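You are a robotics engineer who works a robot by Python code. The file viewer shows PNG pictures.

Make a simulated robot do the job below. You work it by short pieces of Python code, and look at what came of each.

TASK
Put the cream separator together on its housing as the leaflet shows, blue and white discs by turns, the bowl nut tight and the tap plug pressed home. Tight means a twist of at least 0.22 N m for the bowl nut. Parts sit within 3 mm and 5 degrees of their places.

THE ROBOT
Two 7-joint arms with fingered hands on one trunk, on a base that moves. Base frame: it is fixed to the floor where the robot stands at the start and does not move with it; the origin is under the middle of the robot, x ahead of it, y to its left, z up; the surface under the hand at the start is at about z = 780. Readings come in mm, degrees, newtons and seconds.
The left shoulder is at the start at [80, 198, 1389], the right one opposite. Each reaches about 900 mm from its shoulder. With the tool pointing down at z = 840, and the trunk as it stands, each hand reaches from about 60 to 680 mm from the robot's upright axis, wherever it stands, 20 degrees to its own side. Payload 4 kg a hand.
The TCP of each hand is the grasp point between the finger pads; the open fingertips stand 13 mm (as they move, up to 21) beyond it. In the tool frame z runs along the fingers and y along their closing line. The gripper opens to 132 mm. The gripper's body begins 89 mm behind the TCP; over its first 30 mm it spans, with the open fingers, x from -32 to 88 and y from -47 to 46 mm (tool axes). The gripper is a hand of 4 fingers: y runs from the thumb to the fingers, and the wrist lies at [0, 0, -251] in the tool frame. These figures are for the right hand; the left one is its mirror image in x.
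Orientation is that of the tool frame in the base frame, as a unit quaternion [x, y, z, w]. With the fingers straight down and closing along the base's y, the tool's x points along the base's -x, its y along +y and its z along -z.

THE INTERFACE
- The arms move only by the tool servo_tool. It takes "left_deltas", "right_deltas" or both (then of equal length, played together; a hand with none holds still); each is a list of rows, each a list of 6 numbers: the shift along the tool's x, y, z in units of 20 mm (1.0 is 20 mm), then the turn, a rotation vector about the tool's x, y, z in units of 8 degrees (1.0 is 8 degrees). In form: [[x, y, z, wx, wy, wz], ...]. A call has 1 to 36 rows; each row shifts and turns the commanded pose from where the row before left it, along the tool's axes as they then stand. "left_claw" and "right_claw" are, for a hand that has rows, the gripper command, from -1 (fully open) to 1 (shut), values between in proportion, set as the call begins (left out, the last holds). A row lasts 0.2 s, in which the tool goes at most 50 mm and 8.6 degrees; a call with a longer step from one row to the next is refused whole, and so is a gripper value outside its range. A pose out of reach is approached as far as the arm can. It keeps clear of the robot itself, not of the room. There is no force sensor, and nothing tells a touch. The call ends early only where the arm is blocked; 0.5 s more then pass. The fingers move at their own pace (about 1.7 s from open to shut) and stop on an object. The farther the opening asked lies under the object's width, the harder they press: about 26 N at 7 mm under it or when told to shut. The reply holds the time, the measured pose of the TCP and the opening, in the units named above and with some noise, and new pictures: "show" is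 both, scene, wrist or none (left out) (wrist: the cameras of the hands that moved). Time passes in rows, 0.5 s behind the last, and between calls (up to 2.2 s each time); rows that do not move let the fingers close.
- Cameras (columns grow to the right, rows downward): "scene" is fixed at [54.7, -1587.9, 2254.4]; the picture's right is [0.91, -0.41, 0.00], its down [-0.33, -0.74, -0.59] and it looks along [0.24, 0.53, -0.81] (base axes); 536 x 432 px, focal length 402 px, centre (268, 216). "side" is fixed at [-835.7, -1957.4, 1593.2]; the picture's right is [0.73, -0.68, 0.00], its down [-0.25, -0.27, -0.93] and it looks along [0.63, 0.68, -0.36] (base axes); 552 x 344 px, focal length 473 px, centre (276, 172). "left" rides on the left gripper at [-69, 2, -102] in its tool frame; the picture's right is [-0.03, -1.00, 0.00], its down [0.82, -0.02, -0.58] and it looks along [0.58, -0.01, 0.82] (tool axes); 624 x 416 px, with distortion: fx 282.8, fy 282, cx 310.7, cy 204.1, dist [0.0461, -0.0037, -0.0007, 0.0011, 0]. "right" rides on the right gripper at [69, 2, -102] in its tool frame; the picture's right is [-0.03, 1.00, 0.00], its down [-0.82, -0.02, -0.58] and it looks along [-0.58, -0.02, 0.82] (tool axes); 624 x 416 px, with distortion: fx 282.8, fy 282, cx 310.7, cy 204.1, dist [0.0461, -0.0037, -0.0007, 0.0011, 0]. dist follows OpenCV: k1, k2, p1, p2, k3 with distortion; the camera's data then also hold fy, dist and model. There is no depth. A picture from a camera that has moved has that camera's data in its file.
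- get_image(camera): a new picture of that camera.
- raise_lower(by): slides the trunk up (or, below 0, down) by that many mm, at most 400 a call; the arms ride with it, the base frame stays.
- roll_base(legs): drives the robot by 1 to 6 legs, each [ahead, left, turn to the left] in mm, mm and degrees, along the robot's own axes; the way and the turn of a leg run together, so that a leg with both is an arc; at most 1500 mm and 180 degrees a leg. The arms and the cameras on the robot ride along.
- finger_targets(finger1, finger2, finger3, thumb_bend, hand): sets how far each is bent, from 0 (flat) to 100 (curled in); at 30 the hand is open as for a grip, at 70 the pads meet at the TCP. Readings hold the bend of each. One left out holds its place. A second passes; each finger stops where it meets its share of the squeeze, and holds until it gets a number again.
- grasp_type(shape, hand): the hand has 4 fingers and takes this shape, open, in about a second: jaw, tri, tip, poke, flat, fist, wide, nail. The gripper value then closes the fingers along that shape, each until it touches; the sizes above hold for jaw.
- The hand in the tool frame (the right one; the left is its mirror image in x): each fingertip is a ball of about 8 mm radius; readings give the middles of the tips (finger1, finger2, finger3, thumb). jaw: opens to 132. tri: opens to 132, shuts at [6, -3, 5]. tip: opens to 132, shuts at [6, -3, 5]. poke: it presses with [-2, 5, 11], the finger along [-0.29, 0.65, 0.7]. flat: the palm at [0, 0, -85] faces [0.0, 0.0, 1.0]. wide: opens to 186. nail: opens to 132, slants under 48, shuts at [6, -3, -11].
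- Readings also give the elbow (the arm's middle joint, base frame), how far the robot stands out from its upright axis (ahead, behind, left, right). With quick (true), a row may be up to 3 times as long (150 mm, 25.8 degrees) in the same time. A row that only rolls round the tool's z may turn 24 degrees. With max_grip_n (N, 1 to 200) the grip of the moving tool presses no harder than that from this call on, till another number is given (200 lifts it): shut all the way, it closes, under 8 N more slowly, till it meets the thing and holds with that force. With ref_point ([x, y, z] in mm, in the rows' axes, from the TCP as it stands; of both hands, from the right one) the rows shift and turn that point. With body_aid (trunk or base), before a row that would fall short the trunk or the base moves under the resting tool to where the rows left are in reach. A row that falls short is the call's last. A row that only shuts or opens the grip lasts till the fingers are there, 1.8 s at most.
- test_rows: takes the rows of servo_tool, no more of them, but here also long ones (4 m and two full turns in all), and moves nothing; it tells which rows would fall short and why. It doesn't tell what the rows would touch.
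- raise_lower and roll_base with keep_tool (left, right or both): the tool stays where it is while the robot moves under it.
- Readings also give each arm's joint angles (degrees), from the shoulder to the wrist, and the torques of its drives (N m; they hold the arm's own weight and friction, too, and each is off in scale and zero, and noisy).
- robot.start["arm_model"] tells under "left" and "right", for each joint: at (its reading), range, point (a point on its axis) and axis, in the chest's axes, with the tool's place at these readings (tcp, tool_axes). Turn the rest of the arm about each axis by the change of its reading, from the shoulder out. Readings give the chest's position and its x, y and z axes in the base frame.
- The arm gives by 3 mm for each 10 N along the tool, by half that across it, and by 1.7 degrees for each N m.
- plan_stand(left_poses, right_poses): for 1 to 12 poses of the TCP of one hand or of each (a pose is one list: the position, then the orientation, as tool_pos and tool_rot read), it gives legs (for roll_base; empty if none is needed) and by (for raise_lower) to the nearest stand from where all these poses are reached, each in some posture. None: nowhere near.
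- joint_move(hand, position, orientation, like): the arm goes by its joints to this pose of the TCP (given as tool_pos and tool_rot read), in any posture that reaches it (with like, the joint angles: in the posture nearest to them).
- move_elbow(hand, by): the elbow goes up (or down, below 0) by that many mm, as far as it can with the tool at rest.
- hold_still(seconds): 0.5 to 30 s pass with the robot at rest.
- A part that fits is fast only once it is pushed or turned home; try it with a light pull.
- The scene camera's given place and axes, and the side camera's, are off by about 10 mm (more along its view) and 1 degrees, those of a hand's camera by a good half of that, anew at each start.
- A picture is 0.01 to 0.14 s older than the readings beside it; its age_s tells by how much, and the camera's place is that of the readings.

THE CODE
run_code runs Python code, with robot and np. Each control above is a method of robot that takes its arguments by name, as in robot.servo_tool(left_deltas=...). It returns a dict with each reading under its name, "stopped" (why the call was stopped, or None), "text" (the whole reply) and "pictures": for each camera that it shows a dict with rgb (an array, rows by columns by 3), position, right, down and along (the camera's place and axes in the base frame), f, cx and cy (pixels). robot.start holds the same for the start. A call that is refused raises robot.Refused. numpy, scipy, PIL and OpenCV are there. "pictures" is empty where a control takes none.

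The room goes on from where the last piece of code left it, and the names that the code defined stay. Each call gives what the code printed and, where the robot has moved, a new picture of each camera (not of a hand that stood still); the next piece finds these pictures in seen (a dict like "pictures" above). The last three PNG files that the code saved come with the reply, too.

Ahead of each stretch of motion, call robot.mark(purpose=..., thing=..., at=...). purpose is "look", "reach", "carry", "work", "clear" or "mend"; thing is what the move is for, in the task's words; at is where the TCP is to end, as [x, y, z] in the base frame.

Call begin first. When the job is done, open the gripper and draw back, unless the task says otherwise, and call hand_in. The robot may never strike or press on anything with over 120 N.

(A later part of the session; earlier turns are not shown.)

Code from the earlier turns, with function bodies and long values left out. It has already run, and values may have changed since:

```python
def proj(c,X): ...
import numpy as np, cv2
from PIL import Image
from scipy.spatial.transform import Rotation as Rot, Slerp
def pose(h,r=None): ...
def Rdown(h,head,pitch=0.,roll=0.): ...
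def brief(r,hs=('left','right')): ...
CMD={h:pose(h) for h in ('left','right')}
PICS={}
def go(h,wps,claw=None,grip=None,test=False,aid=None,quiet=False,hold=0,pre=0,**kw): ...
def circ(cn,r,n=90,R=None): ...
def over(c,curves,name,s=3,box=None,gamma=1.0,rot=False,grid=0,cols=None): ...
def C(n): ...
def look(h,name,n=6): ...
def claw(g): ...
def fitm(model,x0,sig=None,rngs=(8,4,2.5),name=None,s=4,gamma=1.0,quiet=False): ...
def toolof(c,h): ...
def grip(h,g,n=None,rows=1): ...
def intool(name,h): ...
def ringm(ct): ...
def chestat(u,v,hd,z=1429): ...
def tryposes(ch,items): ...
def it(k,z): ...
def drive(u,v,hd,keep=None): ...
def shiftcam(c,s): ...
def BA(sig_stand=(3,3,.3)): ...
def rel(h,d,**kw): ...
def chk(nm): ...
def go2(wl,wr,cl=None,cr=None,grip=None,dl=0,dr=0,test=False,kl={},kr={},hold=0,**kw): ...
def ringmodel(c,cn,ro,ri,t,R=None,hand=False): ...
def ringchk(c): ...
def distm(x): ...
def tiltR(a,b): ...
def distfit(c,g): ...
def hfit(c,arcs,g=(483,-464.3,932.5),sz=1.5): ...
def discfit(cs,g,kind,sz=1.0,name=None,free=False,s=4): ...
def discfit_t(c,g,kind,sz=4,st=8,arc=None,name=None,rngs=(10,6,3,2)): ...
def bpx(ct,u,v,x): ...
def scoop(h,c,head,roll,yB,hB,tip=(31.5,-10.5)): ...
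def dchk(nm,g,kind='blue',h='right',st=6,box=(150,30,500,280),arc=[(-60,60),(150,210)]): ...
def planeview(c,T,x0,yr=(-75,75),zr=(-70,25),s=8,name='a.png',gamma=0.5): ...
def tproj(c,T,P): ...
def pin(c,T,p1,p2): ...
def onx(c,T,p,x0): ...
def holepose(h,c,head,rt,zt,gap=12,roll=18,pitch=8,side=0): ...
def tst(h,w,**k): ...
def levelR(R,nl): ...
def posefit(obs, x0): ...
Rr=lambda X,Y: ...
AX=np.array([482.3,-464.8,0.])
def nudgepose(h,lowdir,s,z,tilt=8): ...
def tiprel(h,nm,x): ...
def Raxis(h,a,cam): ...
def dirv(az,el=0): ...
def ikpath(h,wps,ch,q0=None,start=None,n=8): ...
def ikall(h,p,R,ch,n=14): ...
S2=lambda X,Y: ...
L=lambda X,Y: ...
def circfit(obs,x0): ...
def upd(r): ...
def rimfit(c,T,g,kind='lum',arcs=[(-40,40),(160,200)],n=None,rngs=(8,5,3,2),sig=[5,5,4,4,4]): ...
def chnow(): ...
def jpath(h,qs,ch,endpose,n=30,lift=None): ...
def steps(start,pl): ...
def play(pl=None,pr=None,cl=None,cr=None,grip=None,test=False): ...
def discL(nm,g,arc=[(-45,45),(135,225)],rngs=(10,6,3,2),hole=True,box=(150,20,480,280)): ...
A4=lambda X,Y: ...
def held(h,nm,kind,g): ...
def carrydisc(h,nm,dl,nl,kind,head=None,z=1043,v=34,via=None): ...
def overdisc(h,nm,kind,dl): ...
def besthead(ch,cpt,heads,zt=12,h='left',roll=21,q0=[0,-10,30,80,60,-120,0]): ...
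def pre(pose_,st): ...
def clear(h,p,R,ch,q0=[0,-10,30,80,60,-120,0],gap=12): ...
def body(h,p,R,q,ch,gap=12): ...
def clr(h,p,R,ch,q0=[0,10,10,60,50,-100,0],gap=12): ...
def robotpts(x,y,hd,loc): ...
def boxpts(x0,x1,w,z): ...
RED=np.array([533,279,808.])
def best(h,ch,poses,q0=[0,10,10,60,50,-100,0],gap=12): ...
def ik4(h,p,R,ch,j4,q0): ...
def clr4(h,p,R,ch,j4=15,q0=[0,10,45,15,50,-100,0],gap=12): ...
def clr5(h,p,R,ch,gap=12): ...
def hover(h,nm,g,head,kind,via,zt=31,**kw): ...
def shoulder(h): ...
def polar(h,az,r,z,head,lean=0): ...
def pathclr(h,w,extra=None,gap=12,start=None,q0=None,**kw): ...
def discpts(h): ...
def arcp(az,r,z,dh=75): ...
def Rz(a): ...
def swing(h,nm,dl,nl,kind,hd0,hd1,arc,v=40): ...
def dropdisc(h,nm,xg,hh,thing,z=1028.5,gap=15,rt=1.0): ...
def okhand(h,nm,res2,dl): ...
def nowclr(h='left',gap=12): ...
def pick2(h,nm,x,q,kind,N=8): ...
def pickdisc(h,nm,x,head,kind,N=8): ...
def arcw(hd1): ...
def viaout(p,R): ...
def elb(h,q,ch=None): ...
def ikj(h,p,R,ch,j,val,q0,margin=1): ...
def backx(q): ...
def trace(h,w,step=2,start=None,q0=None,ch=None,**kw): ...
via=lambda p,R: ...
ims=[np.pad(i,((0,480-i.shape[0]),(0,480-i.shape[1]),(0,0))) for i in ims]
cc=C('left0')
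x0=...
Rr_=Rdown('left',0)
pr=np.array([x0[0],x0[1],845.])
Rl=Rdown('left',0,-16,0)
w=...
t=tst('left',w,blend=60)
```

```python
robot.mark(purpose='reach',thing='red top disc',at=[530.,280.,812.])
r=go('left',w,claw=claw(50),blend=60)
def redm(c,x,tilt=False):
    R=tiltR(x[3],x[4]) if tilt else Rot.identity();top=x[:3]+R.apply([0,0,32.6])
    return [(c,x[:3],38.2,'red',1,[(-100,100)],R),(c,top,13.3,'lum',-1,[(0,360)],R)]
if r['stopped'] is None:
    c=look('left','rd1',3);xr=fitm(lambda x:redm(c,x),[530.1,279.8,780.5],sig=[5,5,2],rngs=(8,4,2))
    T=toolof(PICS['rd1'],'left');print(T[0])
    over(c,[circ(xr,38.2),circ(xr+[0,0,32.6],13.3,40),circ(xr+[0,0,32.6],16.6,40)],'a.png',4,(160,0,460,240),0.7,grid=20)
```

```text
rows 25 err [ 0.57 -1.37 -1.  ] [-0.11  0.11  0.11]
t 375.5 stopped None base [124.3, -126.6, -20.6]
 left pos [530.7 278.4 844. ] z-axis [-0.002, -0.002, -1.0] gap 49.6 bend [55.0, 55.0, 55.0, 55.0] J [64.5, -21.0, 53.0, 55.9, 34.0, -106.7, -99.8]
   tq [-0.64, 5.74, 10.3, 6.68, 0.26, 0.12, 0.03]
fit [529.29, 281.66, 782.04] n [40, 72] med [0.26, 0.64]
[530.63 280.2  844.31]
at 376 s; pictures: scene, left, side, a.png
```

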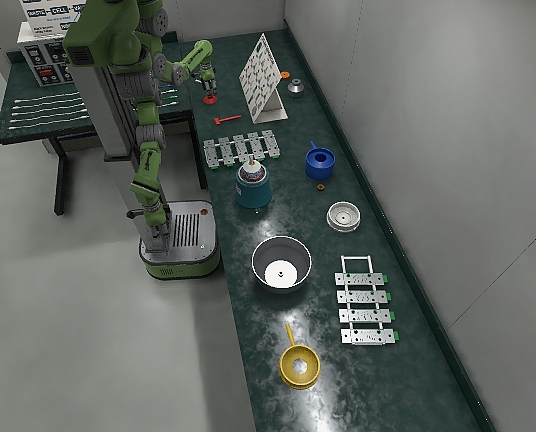

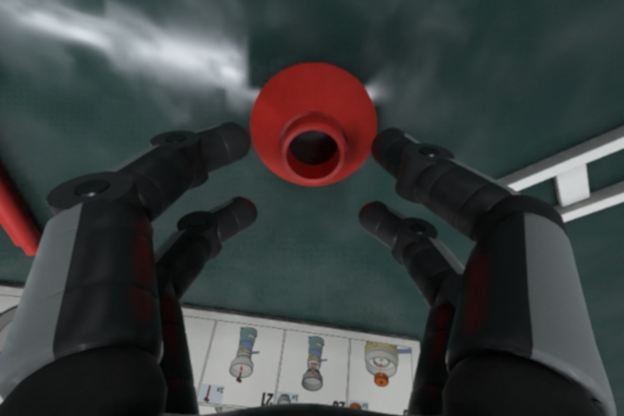

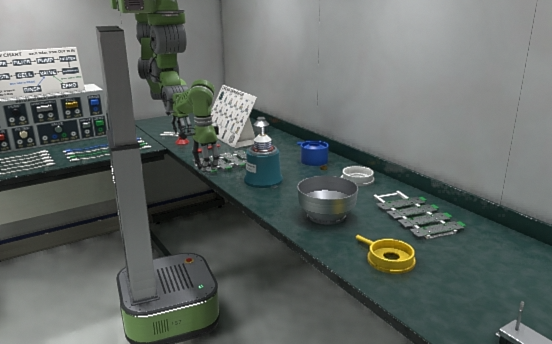

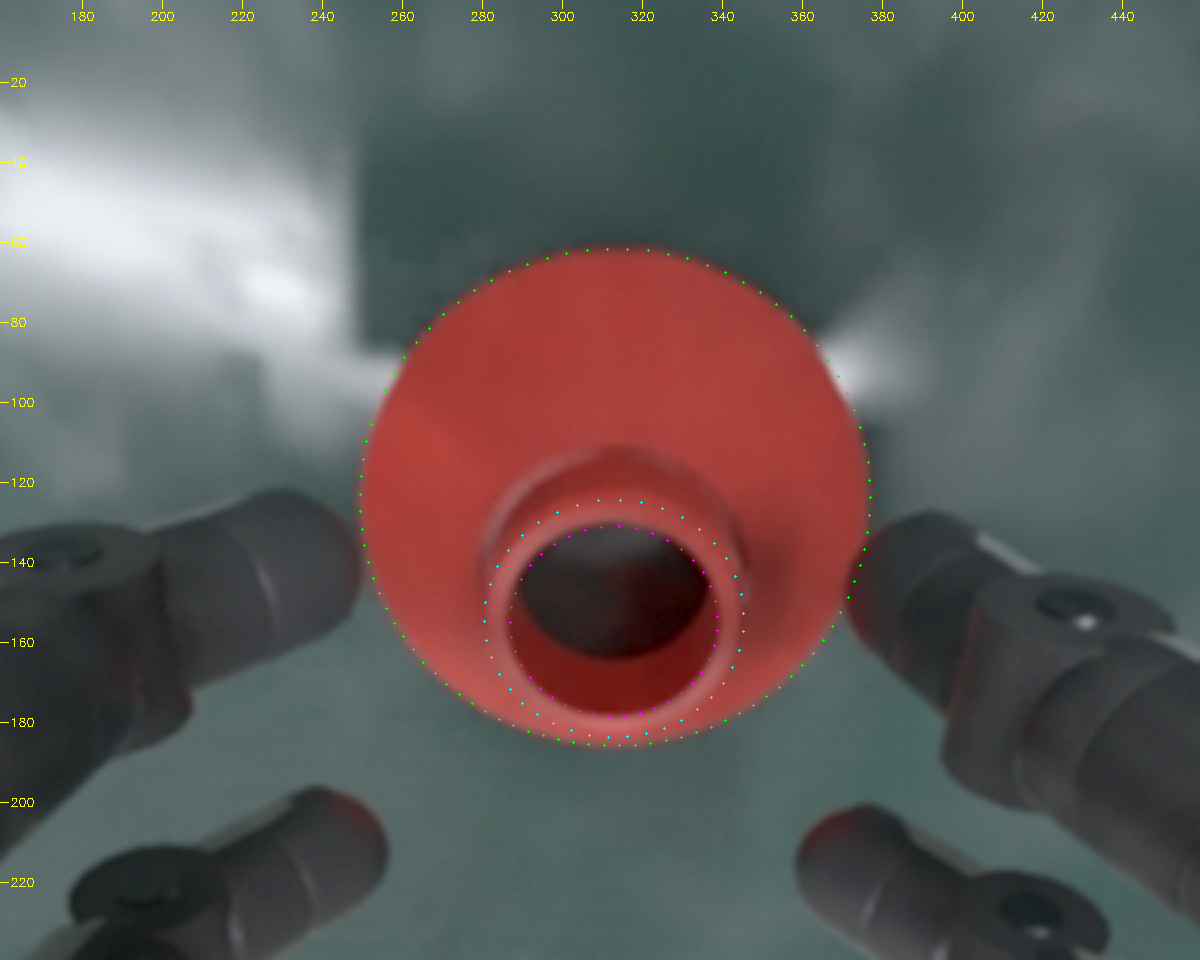

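```python
x1=fitm(lambda x:[(c,[x[0],x[1],780.5],x[2],'red',1,[(-100,100),(150,210)]),(c,[x[0],x[1],x[3]],x[4],'lum',1,[(-70,70)]),(c,[x[0],x[1],x[3]],x[5],'lum',-1,[(0,360)]),(c,[x[0],x[1],x[6]],x[5],'r',-1,[(140,220)])],[530,281.5,38.4,813,16,13.5,799],sig=[5,5,3,5,2,2,5],rngs=(4,2.5,2),name='a.png',s=6)
```

```text
fit [529.76, 281.52, 38.36, 813.2, 16.27, 13.79, 796.47] n [52, 22, 72, 16] med [0.17, 0.08, 0.05, 0.03]
at 376 s; pictures: a.png
```

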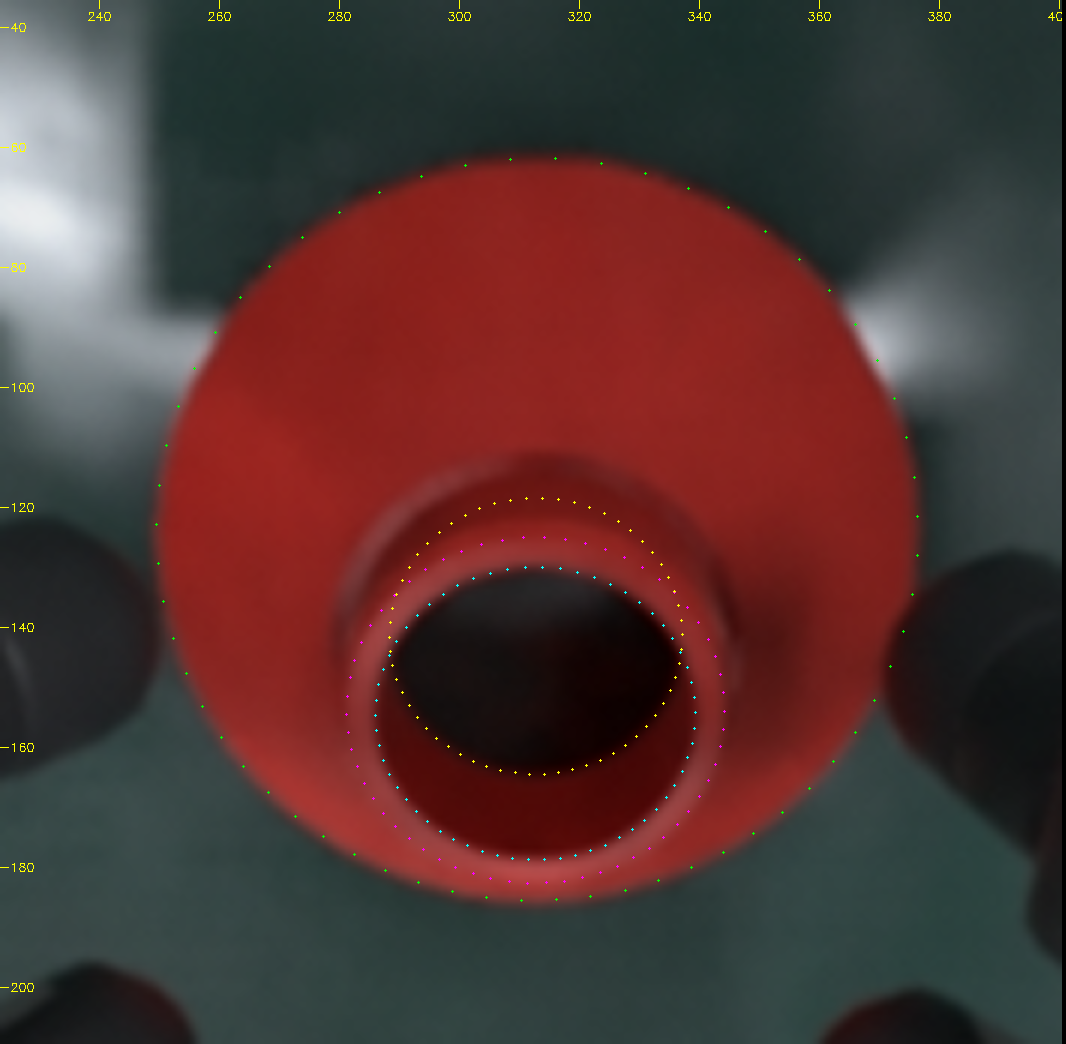

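```python
p,R=CMD['left'];d=np.array([529.76,281.52,810.7])-T[0]
r=go('left',[(p+[d[0],d[1],-12],R,20),(p+d,R,10)],claw=claw(36),blend=8,quiet=True)
r=grip('left',8,8,4)
def redm(c,x):
    R=tiltR(x[3],x[4]);top=x[:3]+R.apply([0,0,32.7])
    return [(c,x[:3],38.4,'red',1,[(-60,60)],R),(c,top,13.75,'lum',-1,[(0,360)],R)]
def redchk(nm,g,h='left'):
    c=look(h,nm,3);T=toolof(PICS[nm],h)
    x=fitm(lambda x:redm(c,x),list(g)+[0,0],sig=[5,5,4,5,5],rngs=(8,4,2));Rt=tiltR(*x[3:])
    dl=T[1].inv().apply(x[:3]-T[0]);print('in tool',dl,'TCP',T[0])
    over(c,[circ(x[:3],38.4,90,Rt),circ(x[:3]+Rt.apply([0,0,32.7]),13.75,40,Rt)],'a.png',4,(160,20,460,280),0.7,grid=20);return x,dl,T,c
xr,dl,T,c=redchk('rd2',[529.8,281.5,780.5])
```

```text
t 378.1 stopped None base [124.3, -126.6, -20.6]
 left pos [530.2 279.9 812. ] z-axis [0.0, -0.002, -1.0] gap 24.1 bend [64.0, 67.0, 66.0, 63.0] J [64.7, -17.5, 48.3, 51.5, 30.5, -98.8, -103.6]
   tq [-0.51, 5.0, 8.08, 4.86, 0.18, 0.2, 0.01]
   tips [[-18.2, 18.4, 4.6], [18.5, 14.9, 3.4], [17.8, -16.1, 3.4], [-17.9, -17.8, 4.4]]
fit [529.78, 282.15, 779.47, 0.26, -0.28] n [24, 72] med [0.19, 0.07]
in tool [-0.17 -0.49 31.9 ] TCP [529.91 281.67 811.38]
at 378 s; pictures: scene, left, side, a.png
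```

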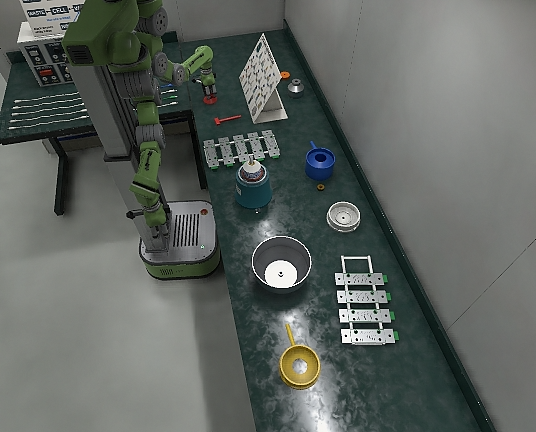

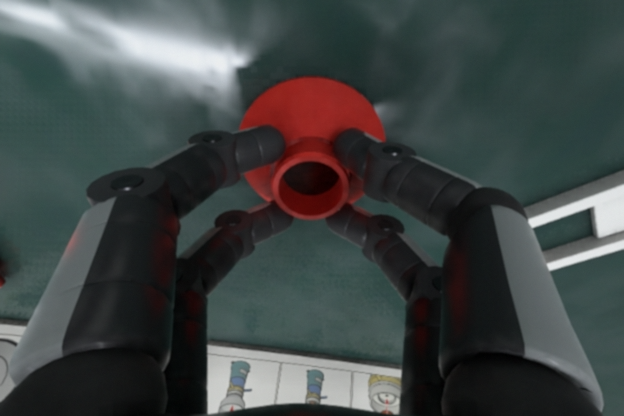

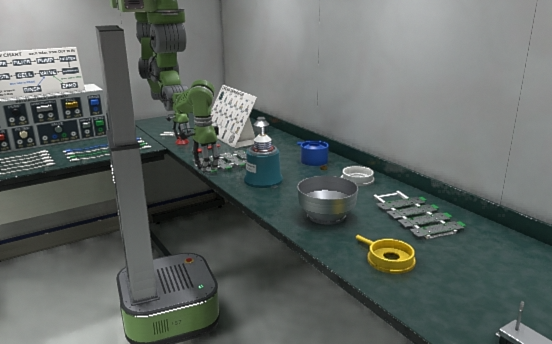

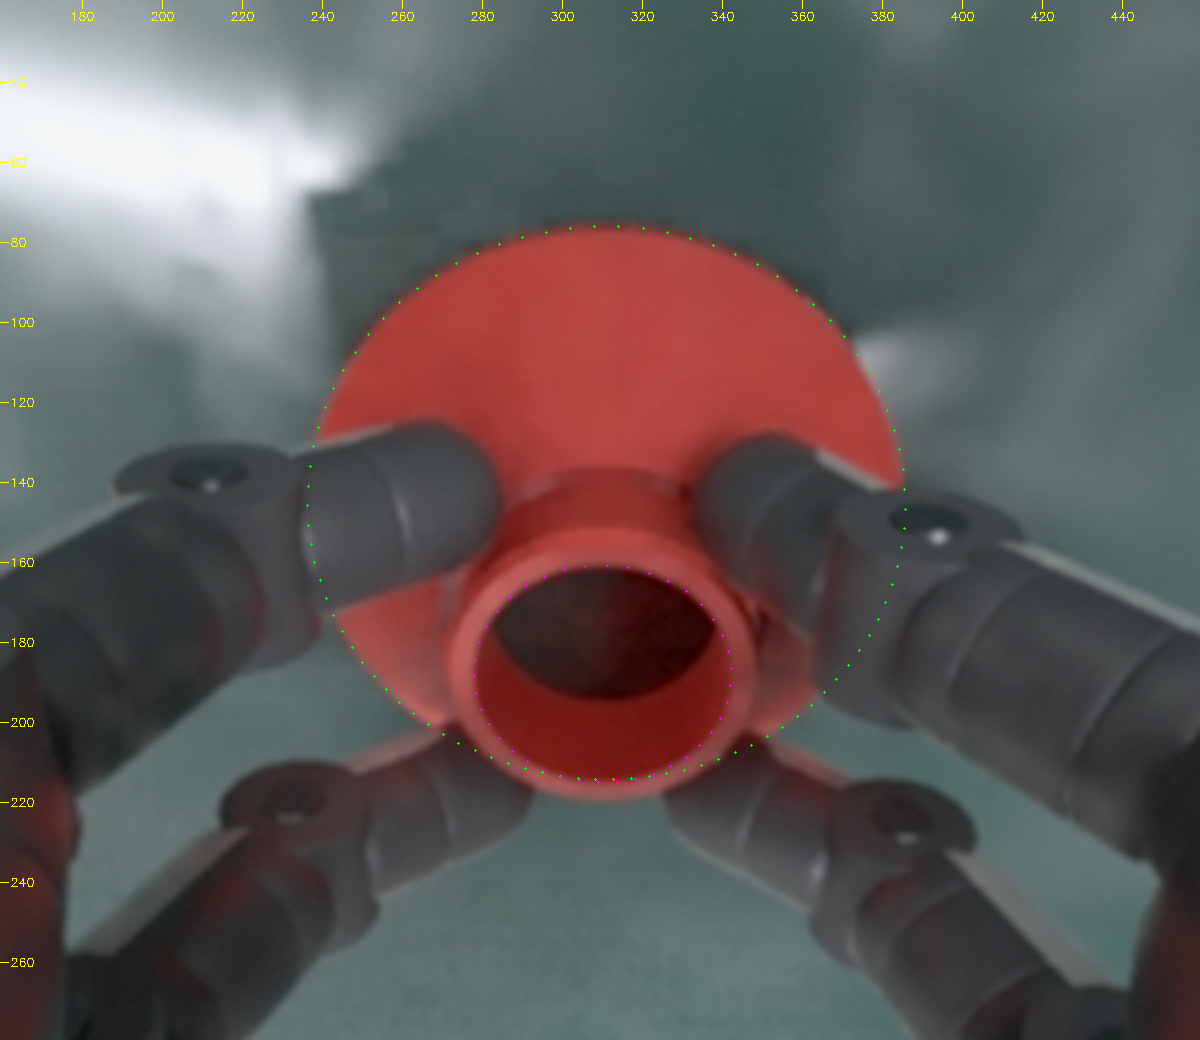

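```python
robot.mark(purpose='carry',thing='red top disc',at=[482.,-465.,1007.])
r=rel('left',[0,0,20],v=10,quiet=True,pre=1);print(r['left_fingertips'])
xr,dl,T,c=redchk('rd3',xr[:3]+[0,0,20])
```

```text
[[-17.3, 14.8, 3.6], [17.6, 11.9, 3.6], [17.3, -12.9, 3.1], [-19.1, -13.8, 4.0]]
fit [530.73, 280.87, 798.27, 0.86, -0.55] n [24, 65] med [0.2, 0.08]
in tool [ 0.48 -0.22 34.  ] TCP [530.26 280.73 832.27]
at 380 s; pictures: scene, left, side, a.png
```

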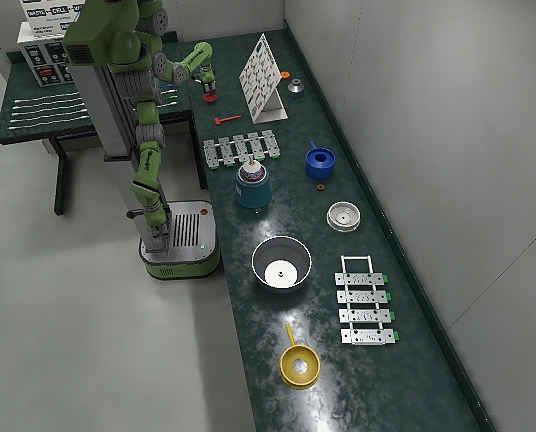

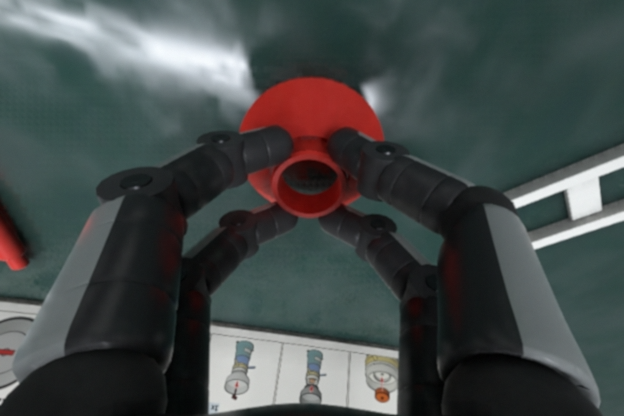

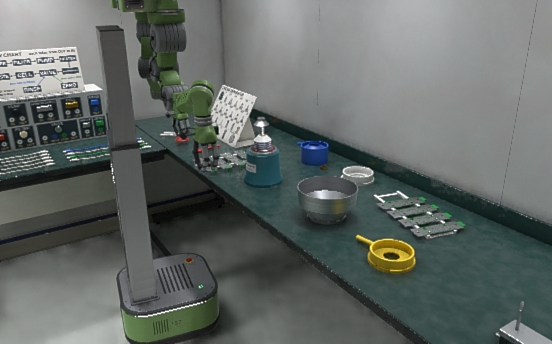

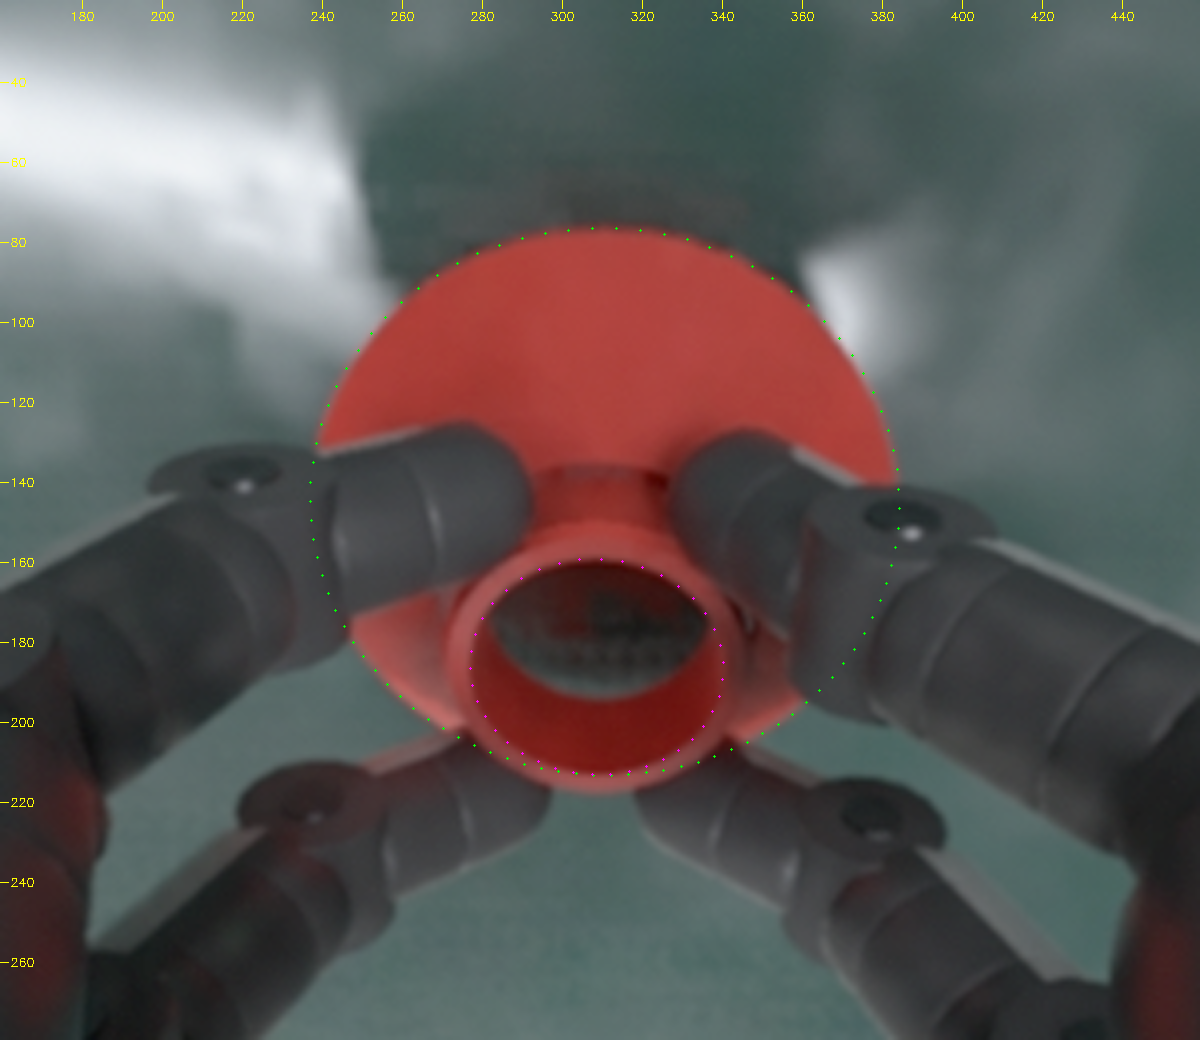

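```python
xr2,dl2,T,c=redchk('rd4',xr[:3]);print(dl2-dl)
p0,R0=CMD['left'];pe=AX+[0,0,1043+33.]
w=[(p0+[8,-12,50],Rr_,25),(np.array([610,140,890.]),Rdown('left',0,-12,-6),40),(np.array([645,-30,895.]),Rdown('left',0,-12,0),40),(np.array([675,-200,935.]),Rdown('left',0,-12,0),40),(np.array([615,-370,1085.]),Rr_,40),(pe,Rr_,40)]
ex=circ([0,0,33],38.4,16)
trace('left',w,2,blend=60);t=tst('left',w,blend=60);print(t,pathclr('left',w,ex,gap=17,blend=60))
```

```text
fit [530.74, 280.87, 798.26, 0.84, -0.56] n [24, 65] med [0.2, 0.07]
in tool [ 0.49 -0.21 34.01] TCP [530.26 280.73 832.27]
[0.01 0.01 0.01]
0 [531. 278. 842.] [  64.  -21.   52.   55.   33. -105. -100.] back -24 
2 [552. 243. 880.] [  57.  -22.   56.   58.   39. -117.  -87.] back -35 
4 [589. 177. 887.] [  45.  -17.   58.   50.   45. -126.  -70.] back -39 
6 [617. 105. 891.] [  34.  -14.   60.   44.   48. -128.  -57.] back -37 
8 [633.  29. 893.] [  22.  -12.   60.   42.   47. -127.  -45.] back -33 
10 [648. -47. 901.] [  11.   -7.   59.   37.   47. -126.  -35.] back -13 
12 [ 661. -122.  917.] [   2.    2.   58.   29.   48. -125.  -27.]  
14 [ 669. -195.  941.] [  -6.   11.   56.   22.   48. -123.  -20.]  
16 [ 655. -257.  985.] [ -14.   12.   59.   24.   50. -128.  -10.]  
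18 [ 635. -313. 1035.] [ -21.   13.   62.   26.   52. -133.    1.]  
20 [ 604. -371. 1076.] [ -29.   18.   63.   26.   52. -136.   11.]  
22 [ 545. -420. 1080.] [ -38.   19.   63.   25.   51. -135.   19.]  
24 [ 491. -459. 1077.] [ -45.   22.   62.   21.   48. -132.   23.]  
25 [ 482. -465. 1076.] [ -46.   22.   61.   20.   48. -131.   24.]  
26 rows: every row is in reach leaf 43 part 10 at row 11/26
at 380 s; pictures: scene, side, a.png
```

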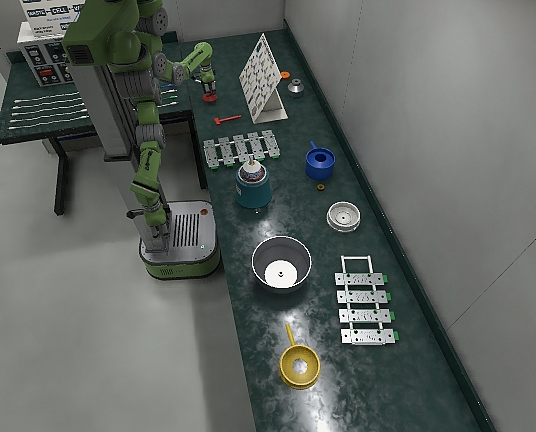

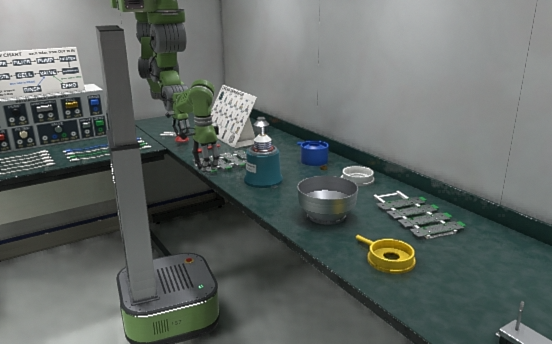

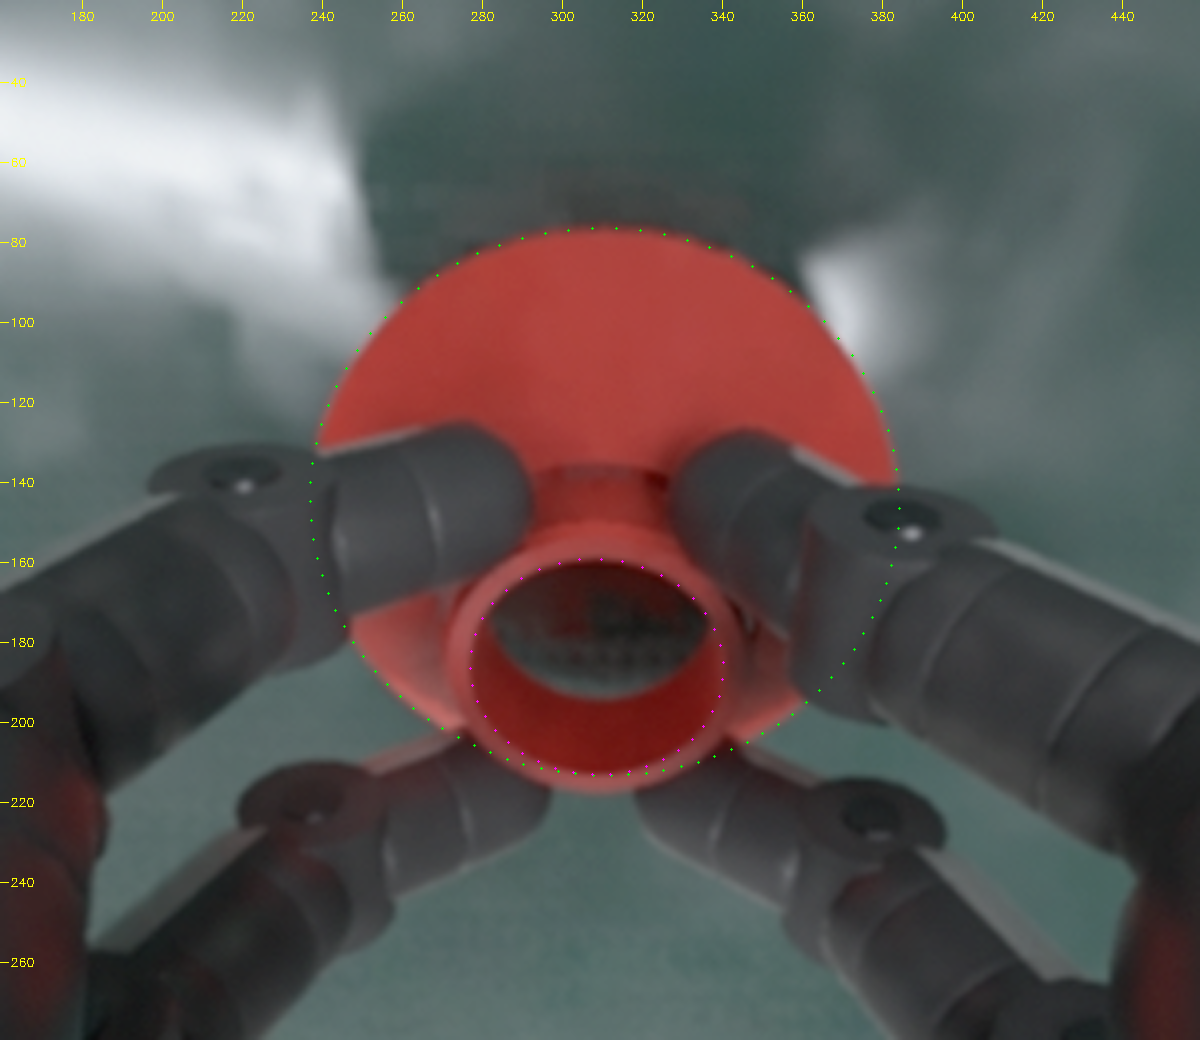

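```python
r=upd(robot.hold_still(seconds=1.0));print(r['left_fingertips'])
xr2,dl2,T,c=redchk('rd4',xr[:3]);print(dl2-dl)
if abs(dl2[2]-dl[2])<0.5:
    r=go('left',w,blend=60)
    if r['stopped'] is None:
        xr,dl3,T,c=redchk('rd5',pose('left')[0]-[0,0,34]);hh=hfit(c,[(0,360)]);print(xr[:3]-hh+[0,0,932.4],r['left_fingertips'])
        over(c,[circ(xr[:3],38.4,90,tiltR(*xr[3:])),circ(hh,55.5)],'a.png',4,(160,0,460,260),0.7,grid=20)
```

```text
[[-17.3, 14.8, 3.6], [17.6, 11.9, 3.6], [17.3, -12.9, 3.1], [-19.1, -13.8, 4.0]]
fit [530.96, 280.67, 797.94, 0.7, -0.46] n [24, 65] med [0.14, 0.08]
in tool [ 0.42 -0.17 34.03] TCP [530.55 280.58 831.97]
[-0.06  0.04  0.03]
rows 26 err [ 2.2 -0.1  0.9] [-0.23  0.11  0.  ]
t 386.5 stopped None base [124.3, -126.6, -20.6]
 left pos [ 484.5 -464.9 1076.9] z-axis [-0.002, -0.004, -1.0] gap 18.7 bend [67.0, 68.0, 68.0, 65.0] J [-45.6, 21.7, 68.7, 11.7, 45.3, -127.2, 21.6]
   tq [-0.42, 15.61, 11.91, 6.89, 0.34, 0.2, -0.03]
fit [483.75, -464.76, 1042.42, 1.96, 3.97] n [24, 48] med [0.35, 0.09]
in tool [ 0.46 -0.41 35.61] TCP [ 483.37 -465.02 1078.04]
fit [481.62, -464.71, 931.6] n [46] med [0.09]
[   2.13   -0.04 1043.23] [[-17.6, 13.8, 3.2], [18.6, 12.5, 2.7], [18.2, -11.3, 2.9], [-18.4, -14.0, 3.4]]
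at 387 s; pictures: scene, left, side, a.png
```

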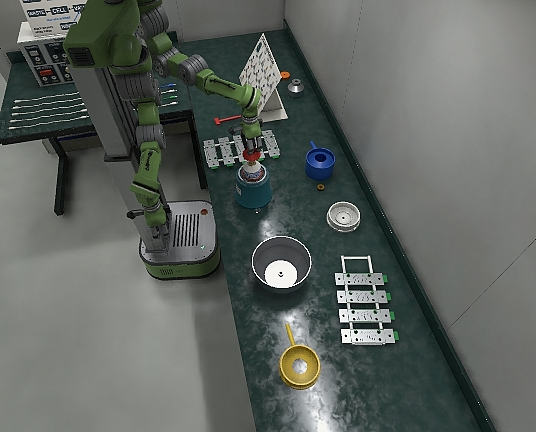

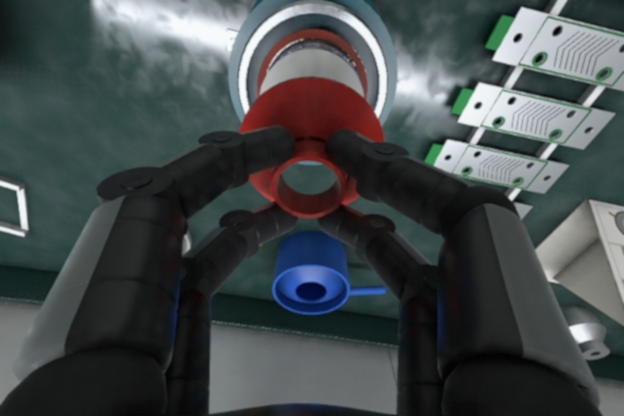

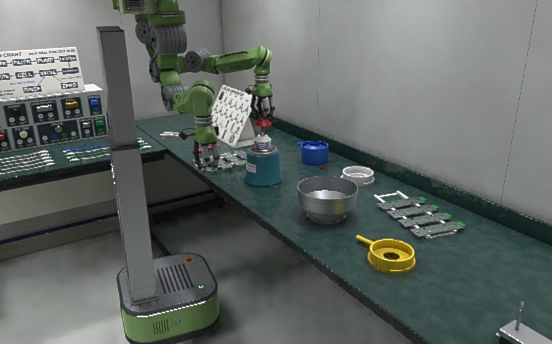

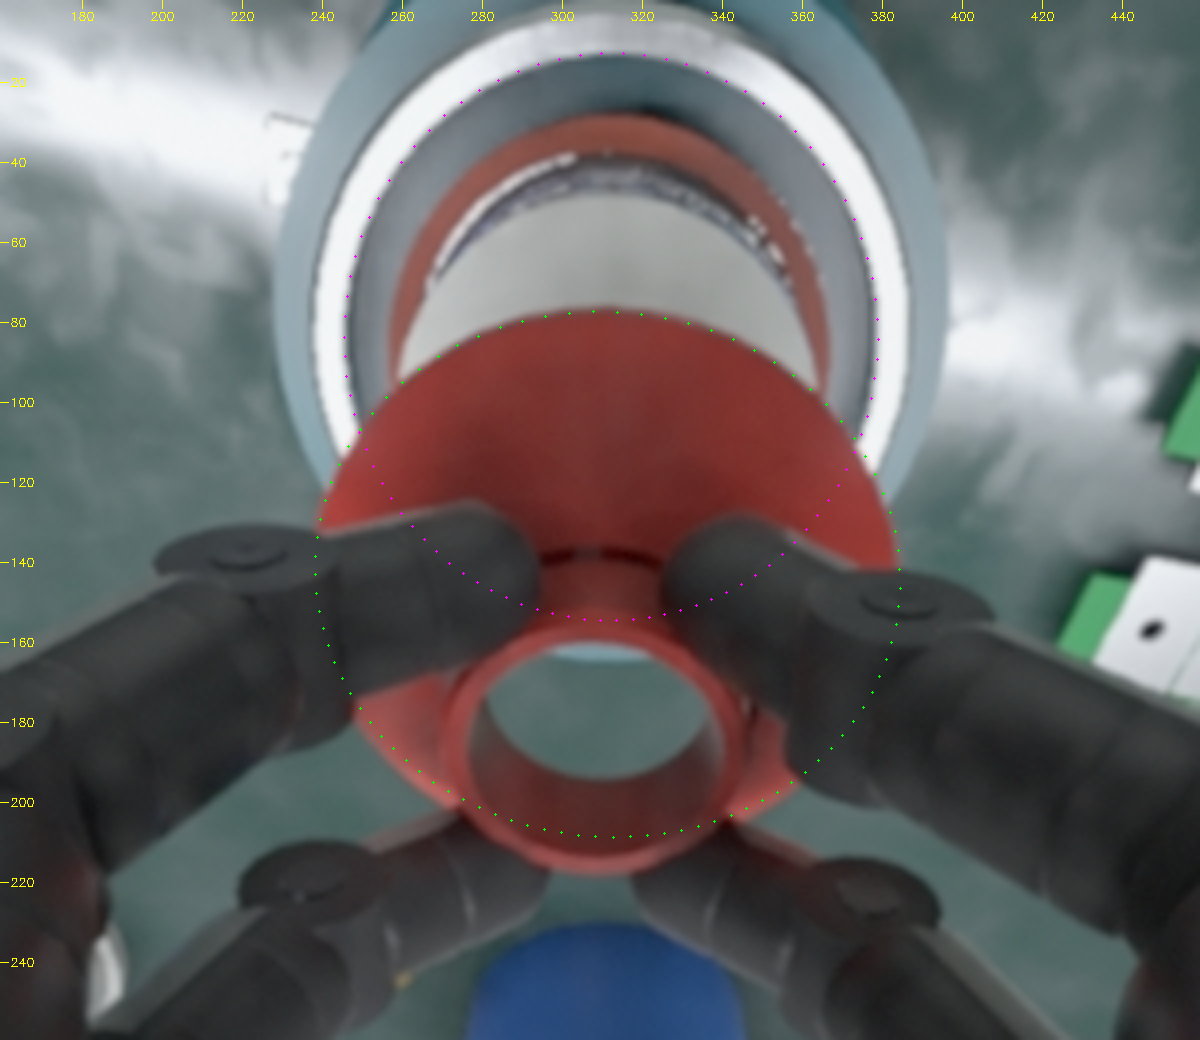

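```python
p,R=CMD['left'];cd=T[0]+T[1].apply([0.45,-0.2,34]);d=hh+[0,0,988-932.4]-cd;print(d)
r=go('left',[(p+[d[0],d[1],-10],R,10),(p+d,R,14)],blend=5,quiet=True);brief(r,('left',))
c=look('left','rd6',3);T=toolof(PICS['rd6'],'left');cd=T[0]+T[1].apply([0.45,-0.2,34])
hh=hfit(c,[(-130,130)]);print(cd-hh+[0,0,932.4])
over(c,[circ(cd,38.4),circ(cd+[0,0,32.7],13.75,40),circ(hh,55.5),circ(hh+[0,0,98],7,30),circ(hh+[0,0,63.6],12.5,40)],'a.png',4,(160,0,460,280),0.7,grid=20);
```

```text
[ -2.13   0.25 -56.84]
t 388.5 stopped None base [124.3, -126.6, -20.6]
 left pos [ 479.5 -463.  1021.3] z-axis [-0.002, -0.004, -1.0] gap 19.0 bend [67.0, 68.0, 68.0, 65.0] J [-45.9, 18.8, 62.1, 16.1, 40.7, -119.3, 17.2]
   tq [-0.76, 15.23, 12.41, 6.99, 0.25, 0.09, 0.07]
fit [482.35, -465.72, 931.19] n [40] med [0.09]
[ -2.02   0.87 988.39]
at 389 s; pictures: scene, left, side, a.png
```

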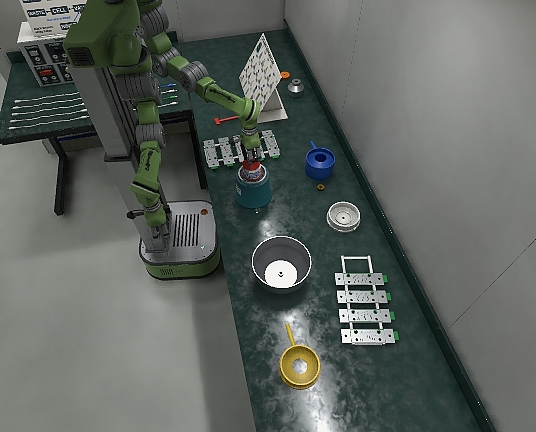

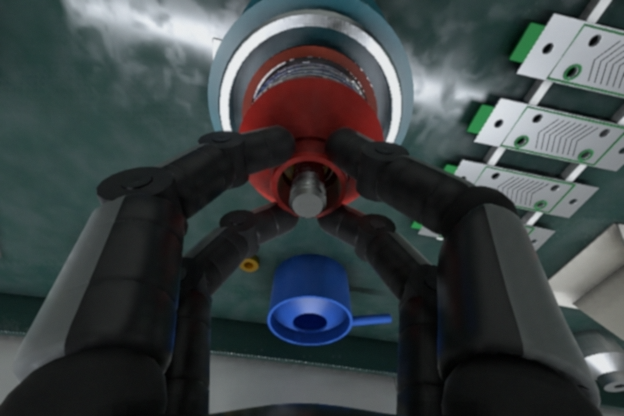

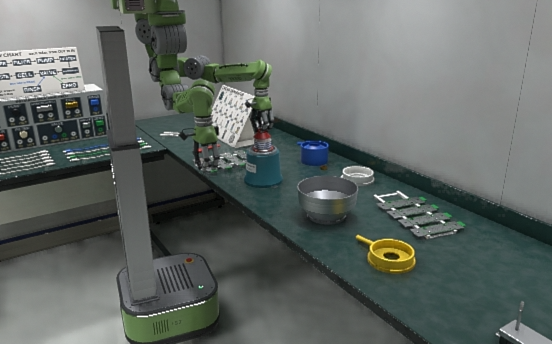

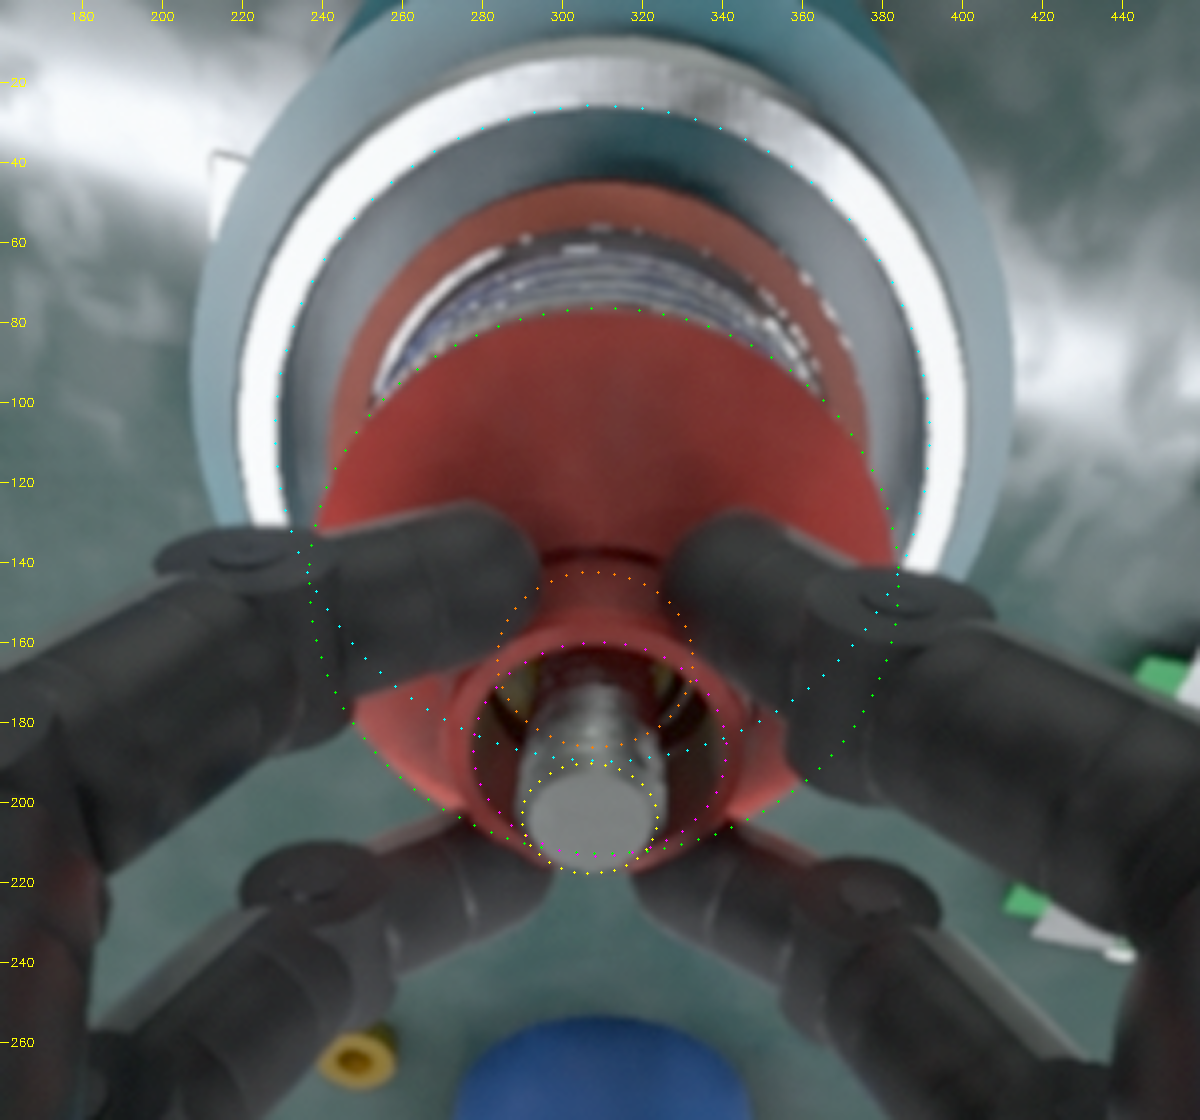

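```python
p,R=CMD['left'];d=hh+[0,0,976.2-932.4]-cd;print(d)
r=go('left',[(p+[d[0],d[1],-4],R,4),(p+d,R,4)],blend=2,quiet=True);brief(r,('left',))
def redover(nm):
    c=look('left',nm,3);T=toolof(PICS[nm],'left');cd=T[0]+T[1].apply([0.45,-0.2,34])
    hh=hfit(c,[(-110,110)]);print(cd-hh+[0,0,932.4])
    over(c,[circ(cd,38.4),circ(cd+[0,0,32.7],13.75,40),circ(hh,55.5),circ(hh+[0,0,98],7,30)],'a.png',4,(160,0,460,280),0.7,grid=20);return c,T,cd,hh
c,T,cd,hh=redover('rd7')
```

```text
[  2.02  -0.87 -12.19]
t 390.5 stopped None base [124.3, -126.6, -20.6]
 left pos [ 482.7 -463.9 1010.4] z-axis [0.0, -0.004, -1.0] gap 12.8 bend [70.0, 71.0, 71.0, 67.0] J [-45.6, 19.2, 60.0, 16.6, 39.5, -117.3, 15.8]
   tq [-0.4, 13.46, 10.03, 4.89, 0.29, 0.02, 0.02]
fit [481.69, -465.39, 931.42] n [39] med [0.08]
[  1.06   1.05 976.62]
at 391 s; pictures: scene, left, side, a.png
```

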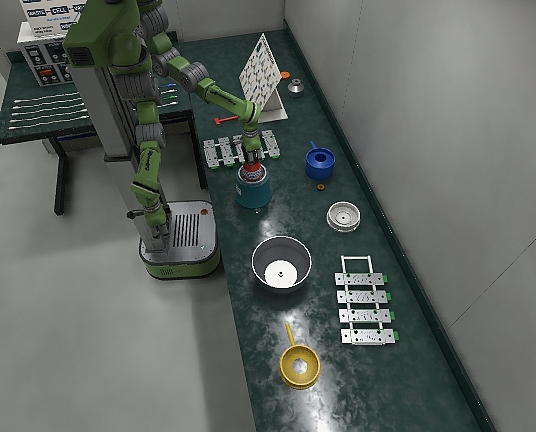

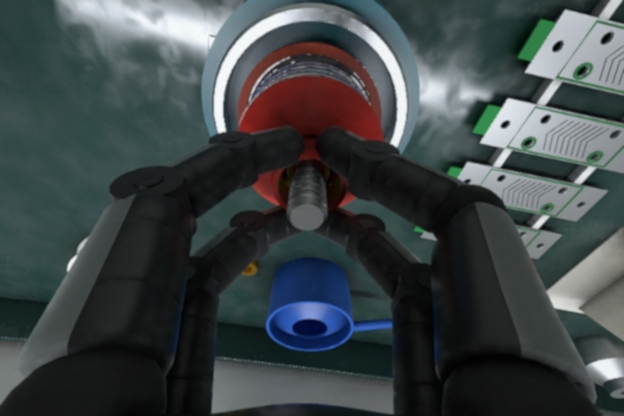

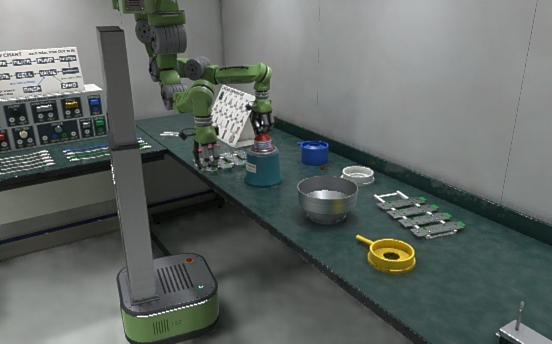

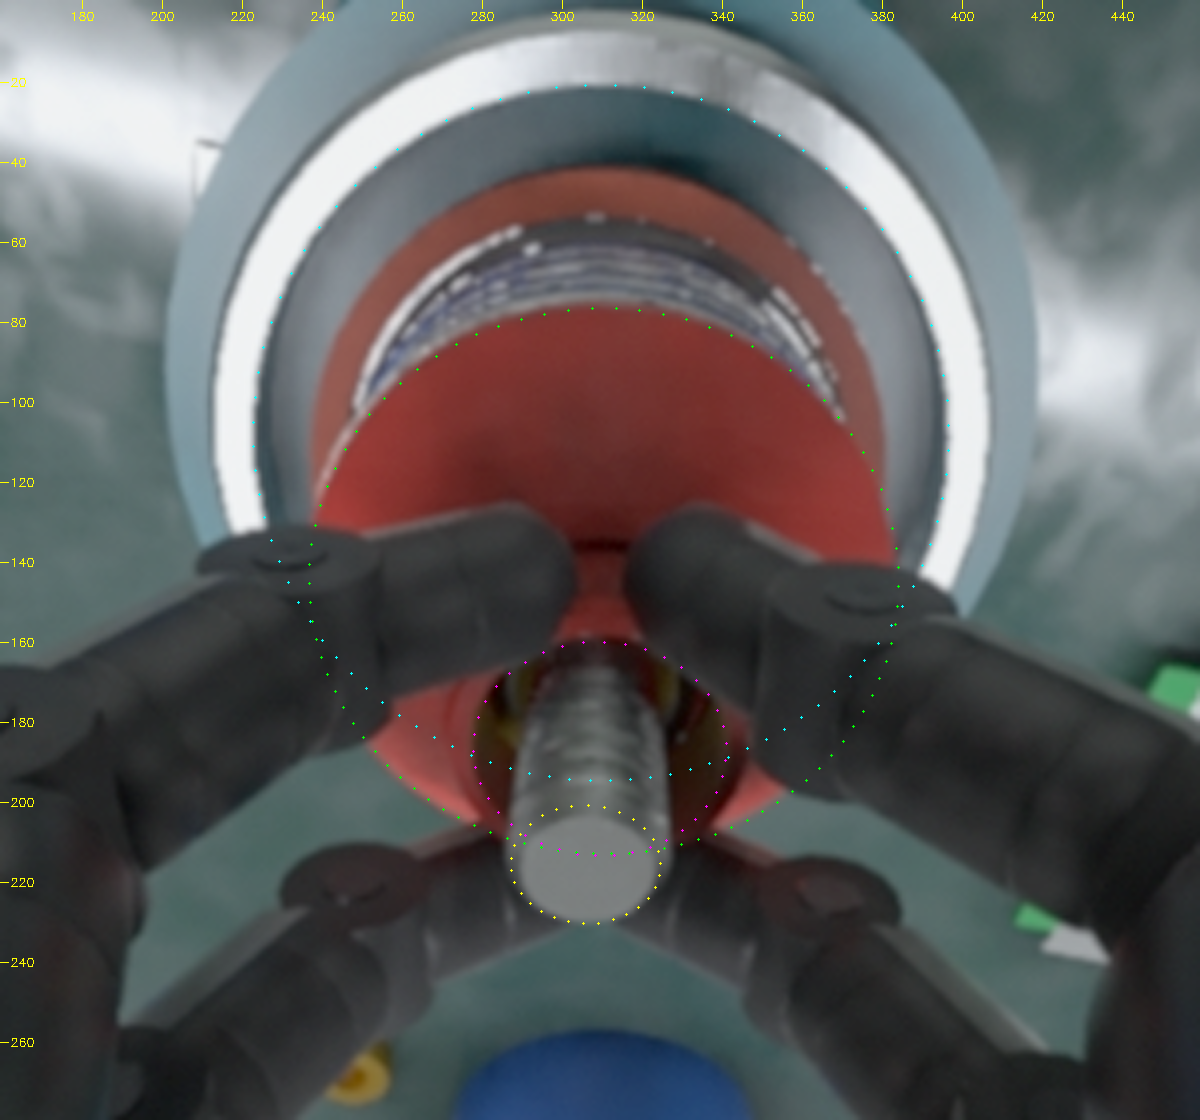

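```python
robot.mark(purpose='clear',thing='red top disc',at=[482.,-465.,1060.])
p,R=CMD['left']
r=go('left',[(p+[0,0,4],R,3),(p+[0,0,50],R,20)],claw=claw(50),blend=2,quiet=True);brief(r,('left',))
c=look('left','rd8',3);hh=hfit(c,[(0,360)])
x=fitm(lambda x:[(c,x[:3],38.4,'red',1,[(-70,70)],tiltR(*x[3:])),(c,x[:3]+tiltR(*x[3:]).apply([0,0,32.7]),13.75,'r',-1,[(-70,70)],tiltR(*x[3:]))],list(hh[:2])+[975,0,0],sig=[3,3,4,3,3],rngs=(4,2));print(x[:3]-hh+[0,0,932.4])
Rt=tiltR(*x[3:]);over(c,[circ(x[:3],38.4,90,Rt),circ(x[:3]+Rt.apply([0,0,32.7]),13.75,40,Rt),circ(hh,55.5)],'a.png',5,(200,0,420,220),0.7,grid=20);
```

```text
t 391.7 stopped None base [124.3, -126.6, -20.6]
 left pos [ 481.4 -465.8 1057.1] z-axis [0.0, -0.004, -1.0] gap 49.6 bend [55.0, 55.0, 55.0, 55.0] J [-45.7, 20.1, 66.0, 15.3, 44.6, -126.0, 20.9]
   tq [0.09, 15.86, 11.77, 6.23, 0.3, 0.13, 0.0]
fit [481.04, -464.33, 930.49] n [67] med [0.11]
fit [482.77, -464.85, 972.23, 0.0, 0.17] n [28, 28] med [0.09, 0.08]
[  1.73  -0.52 974.14]
at 392 s; pictures: scene, left, side, a.png
```

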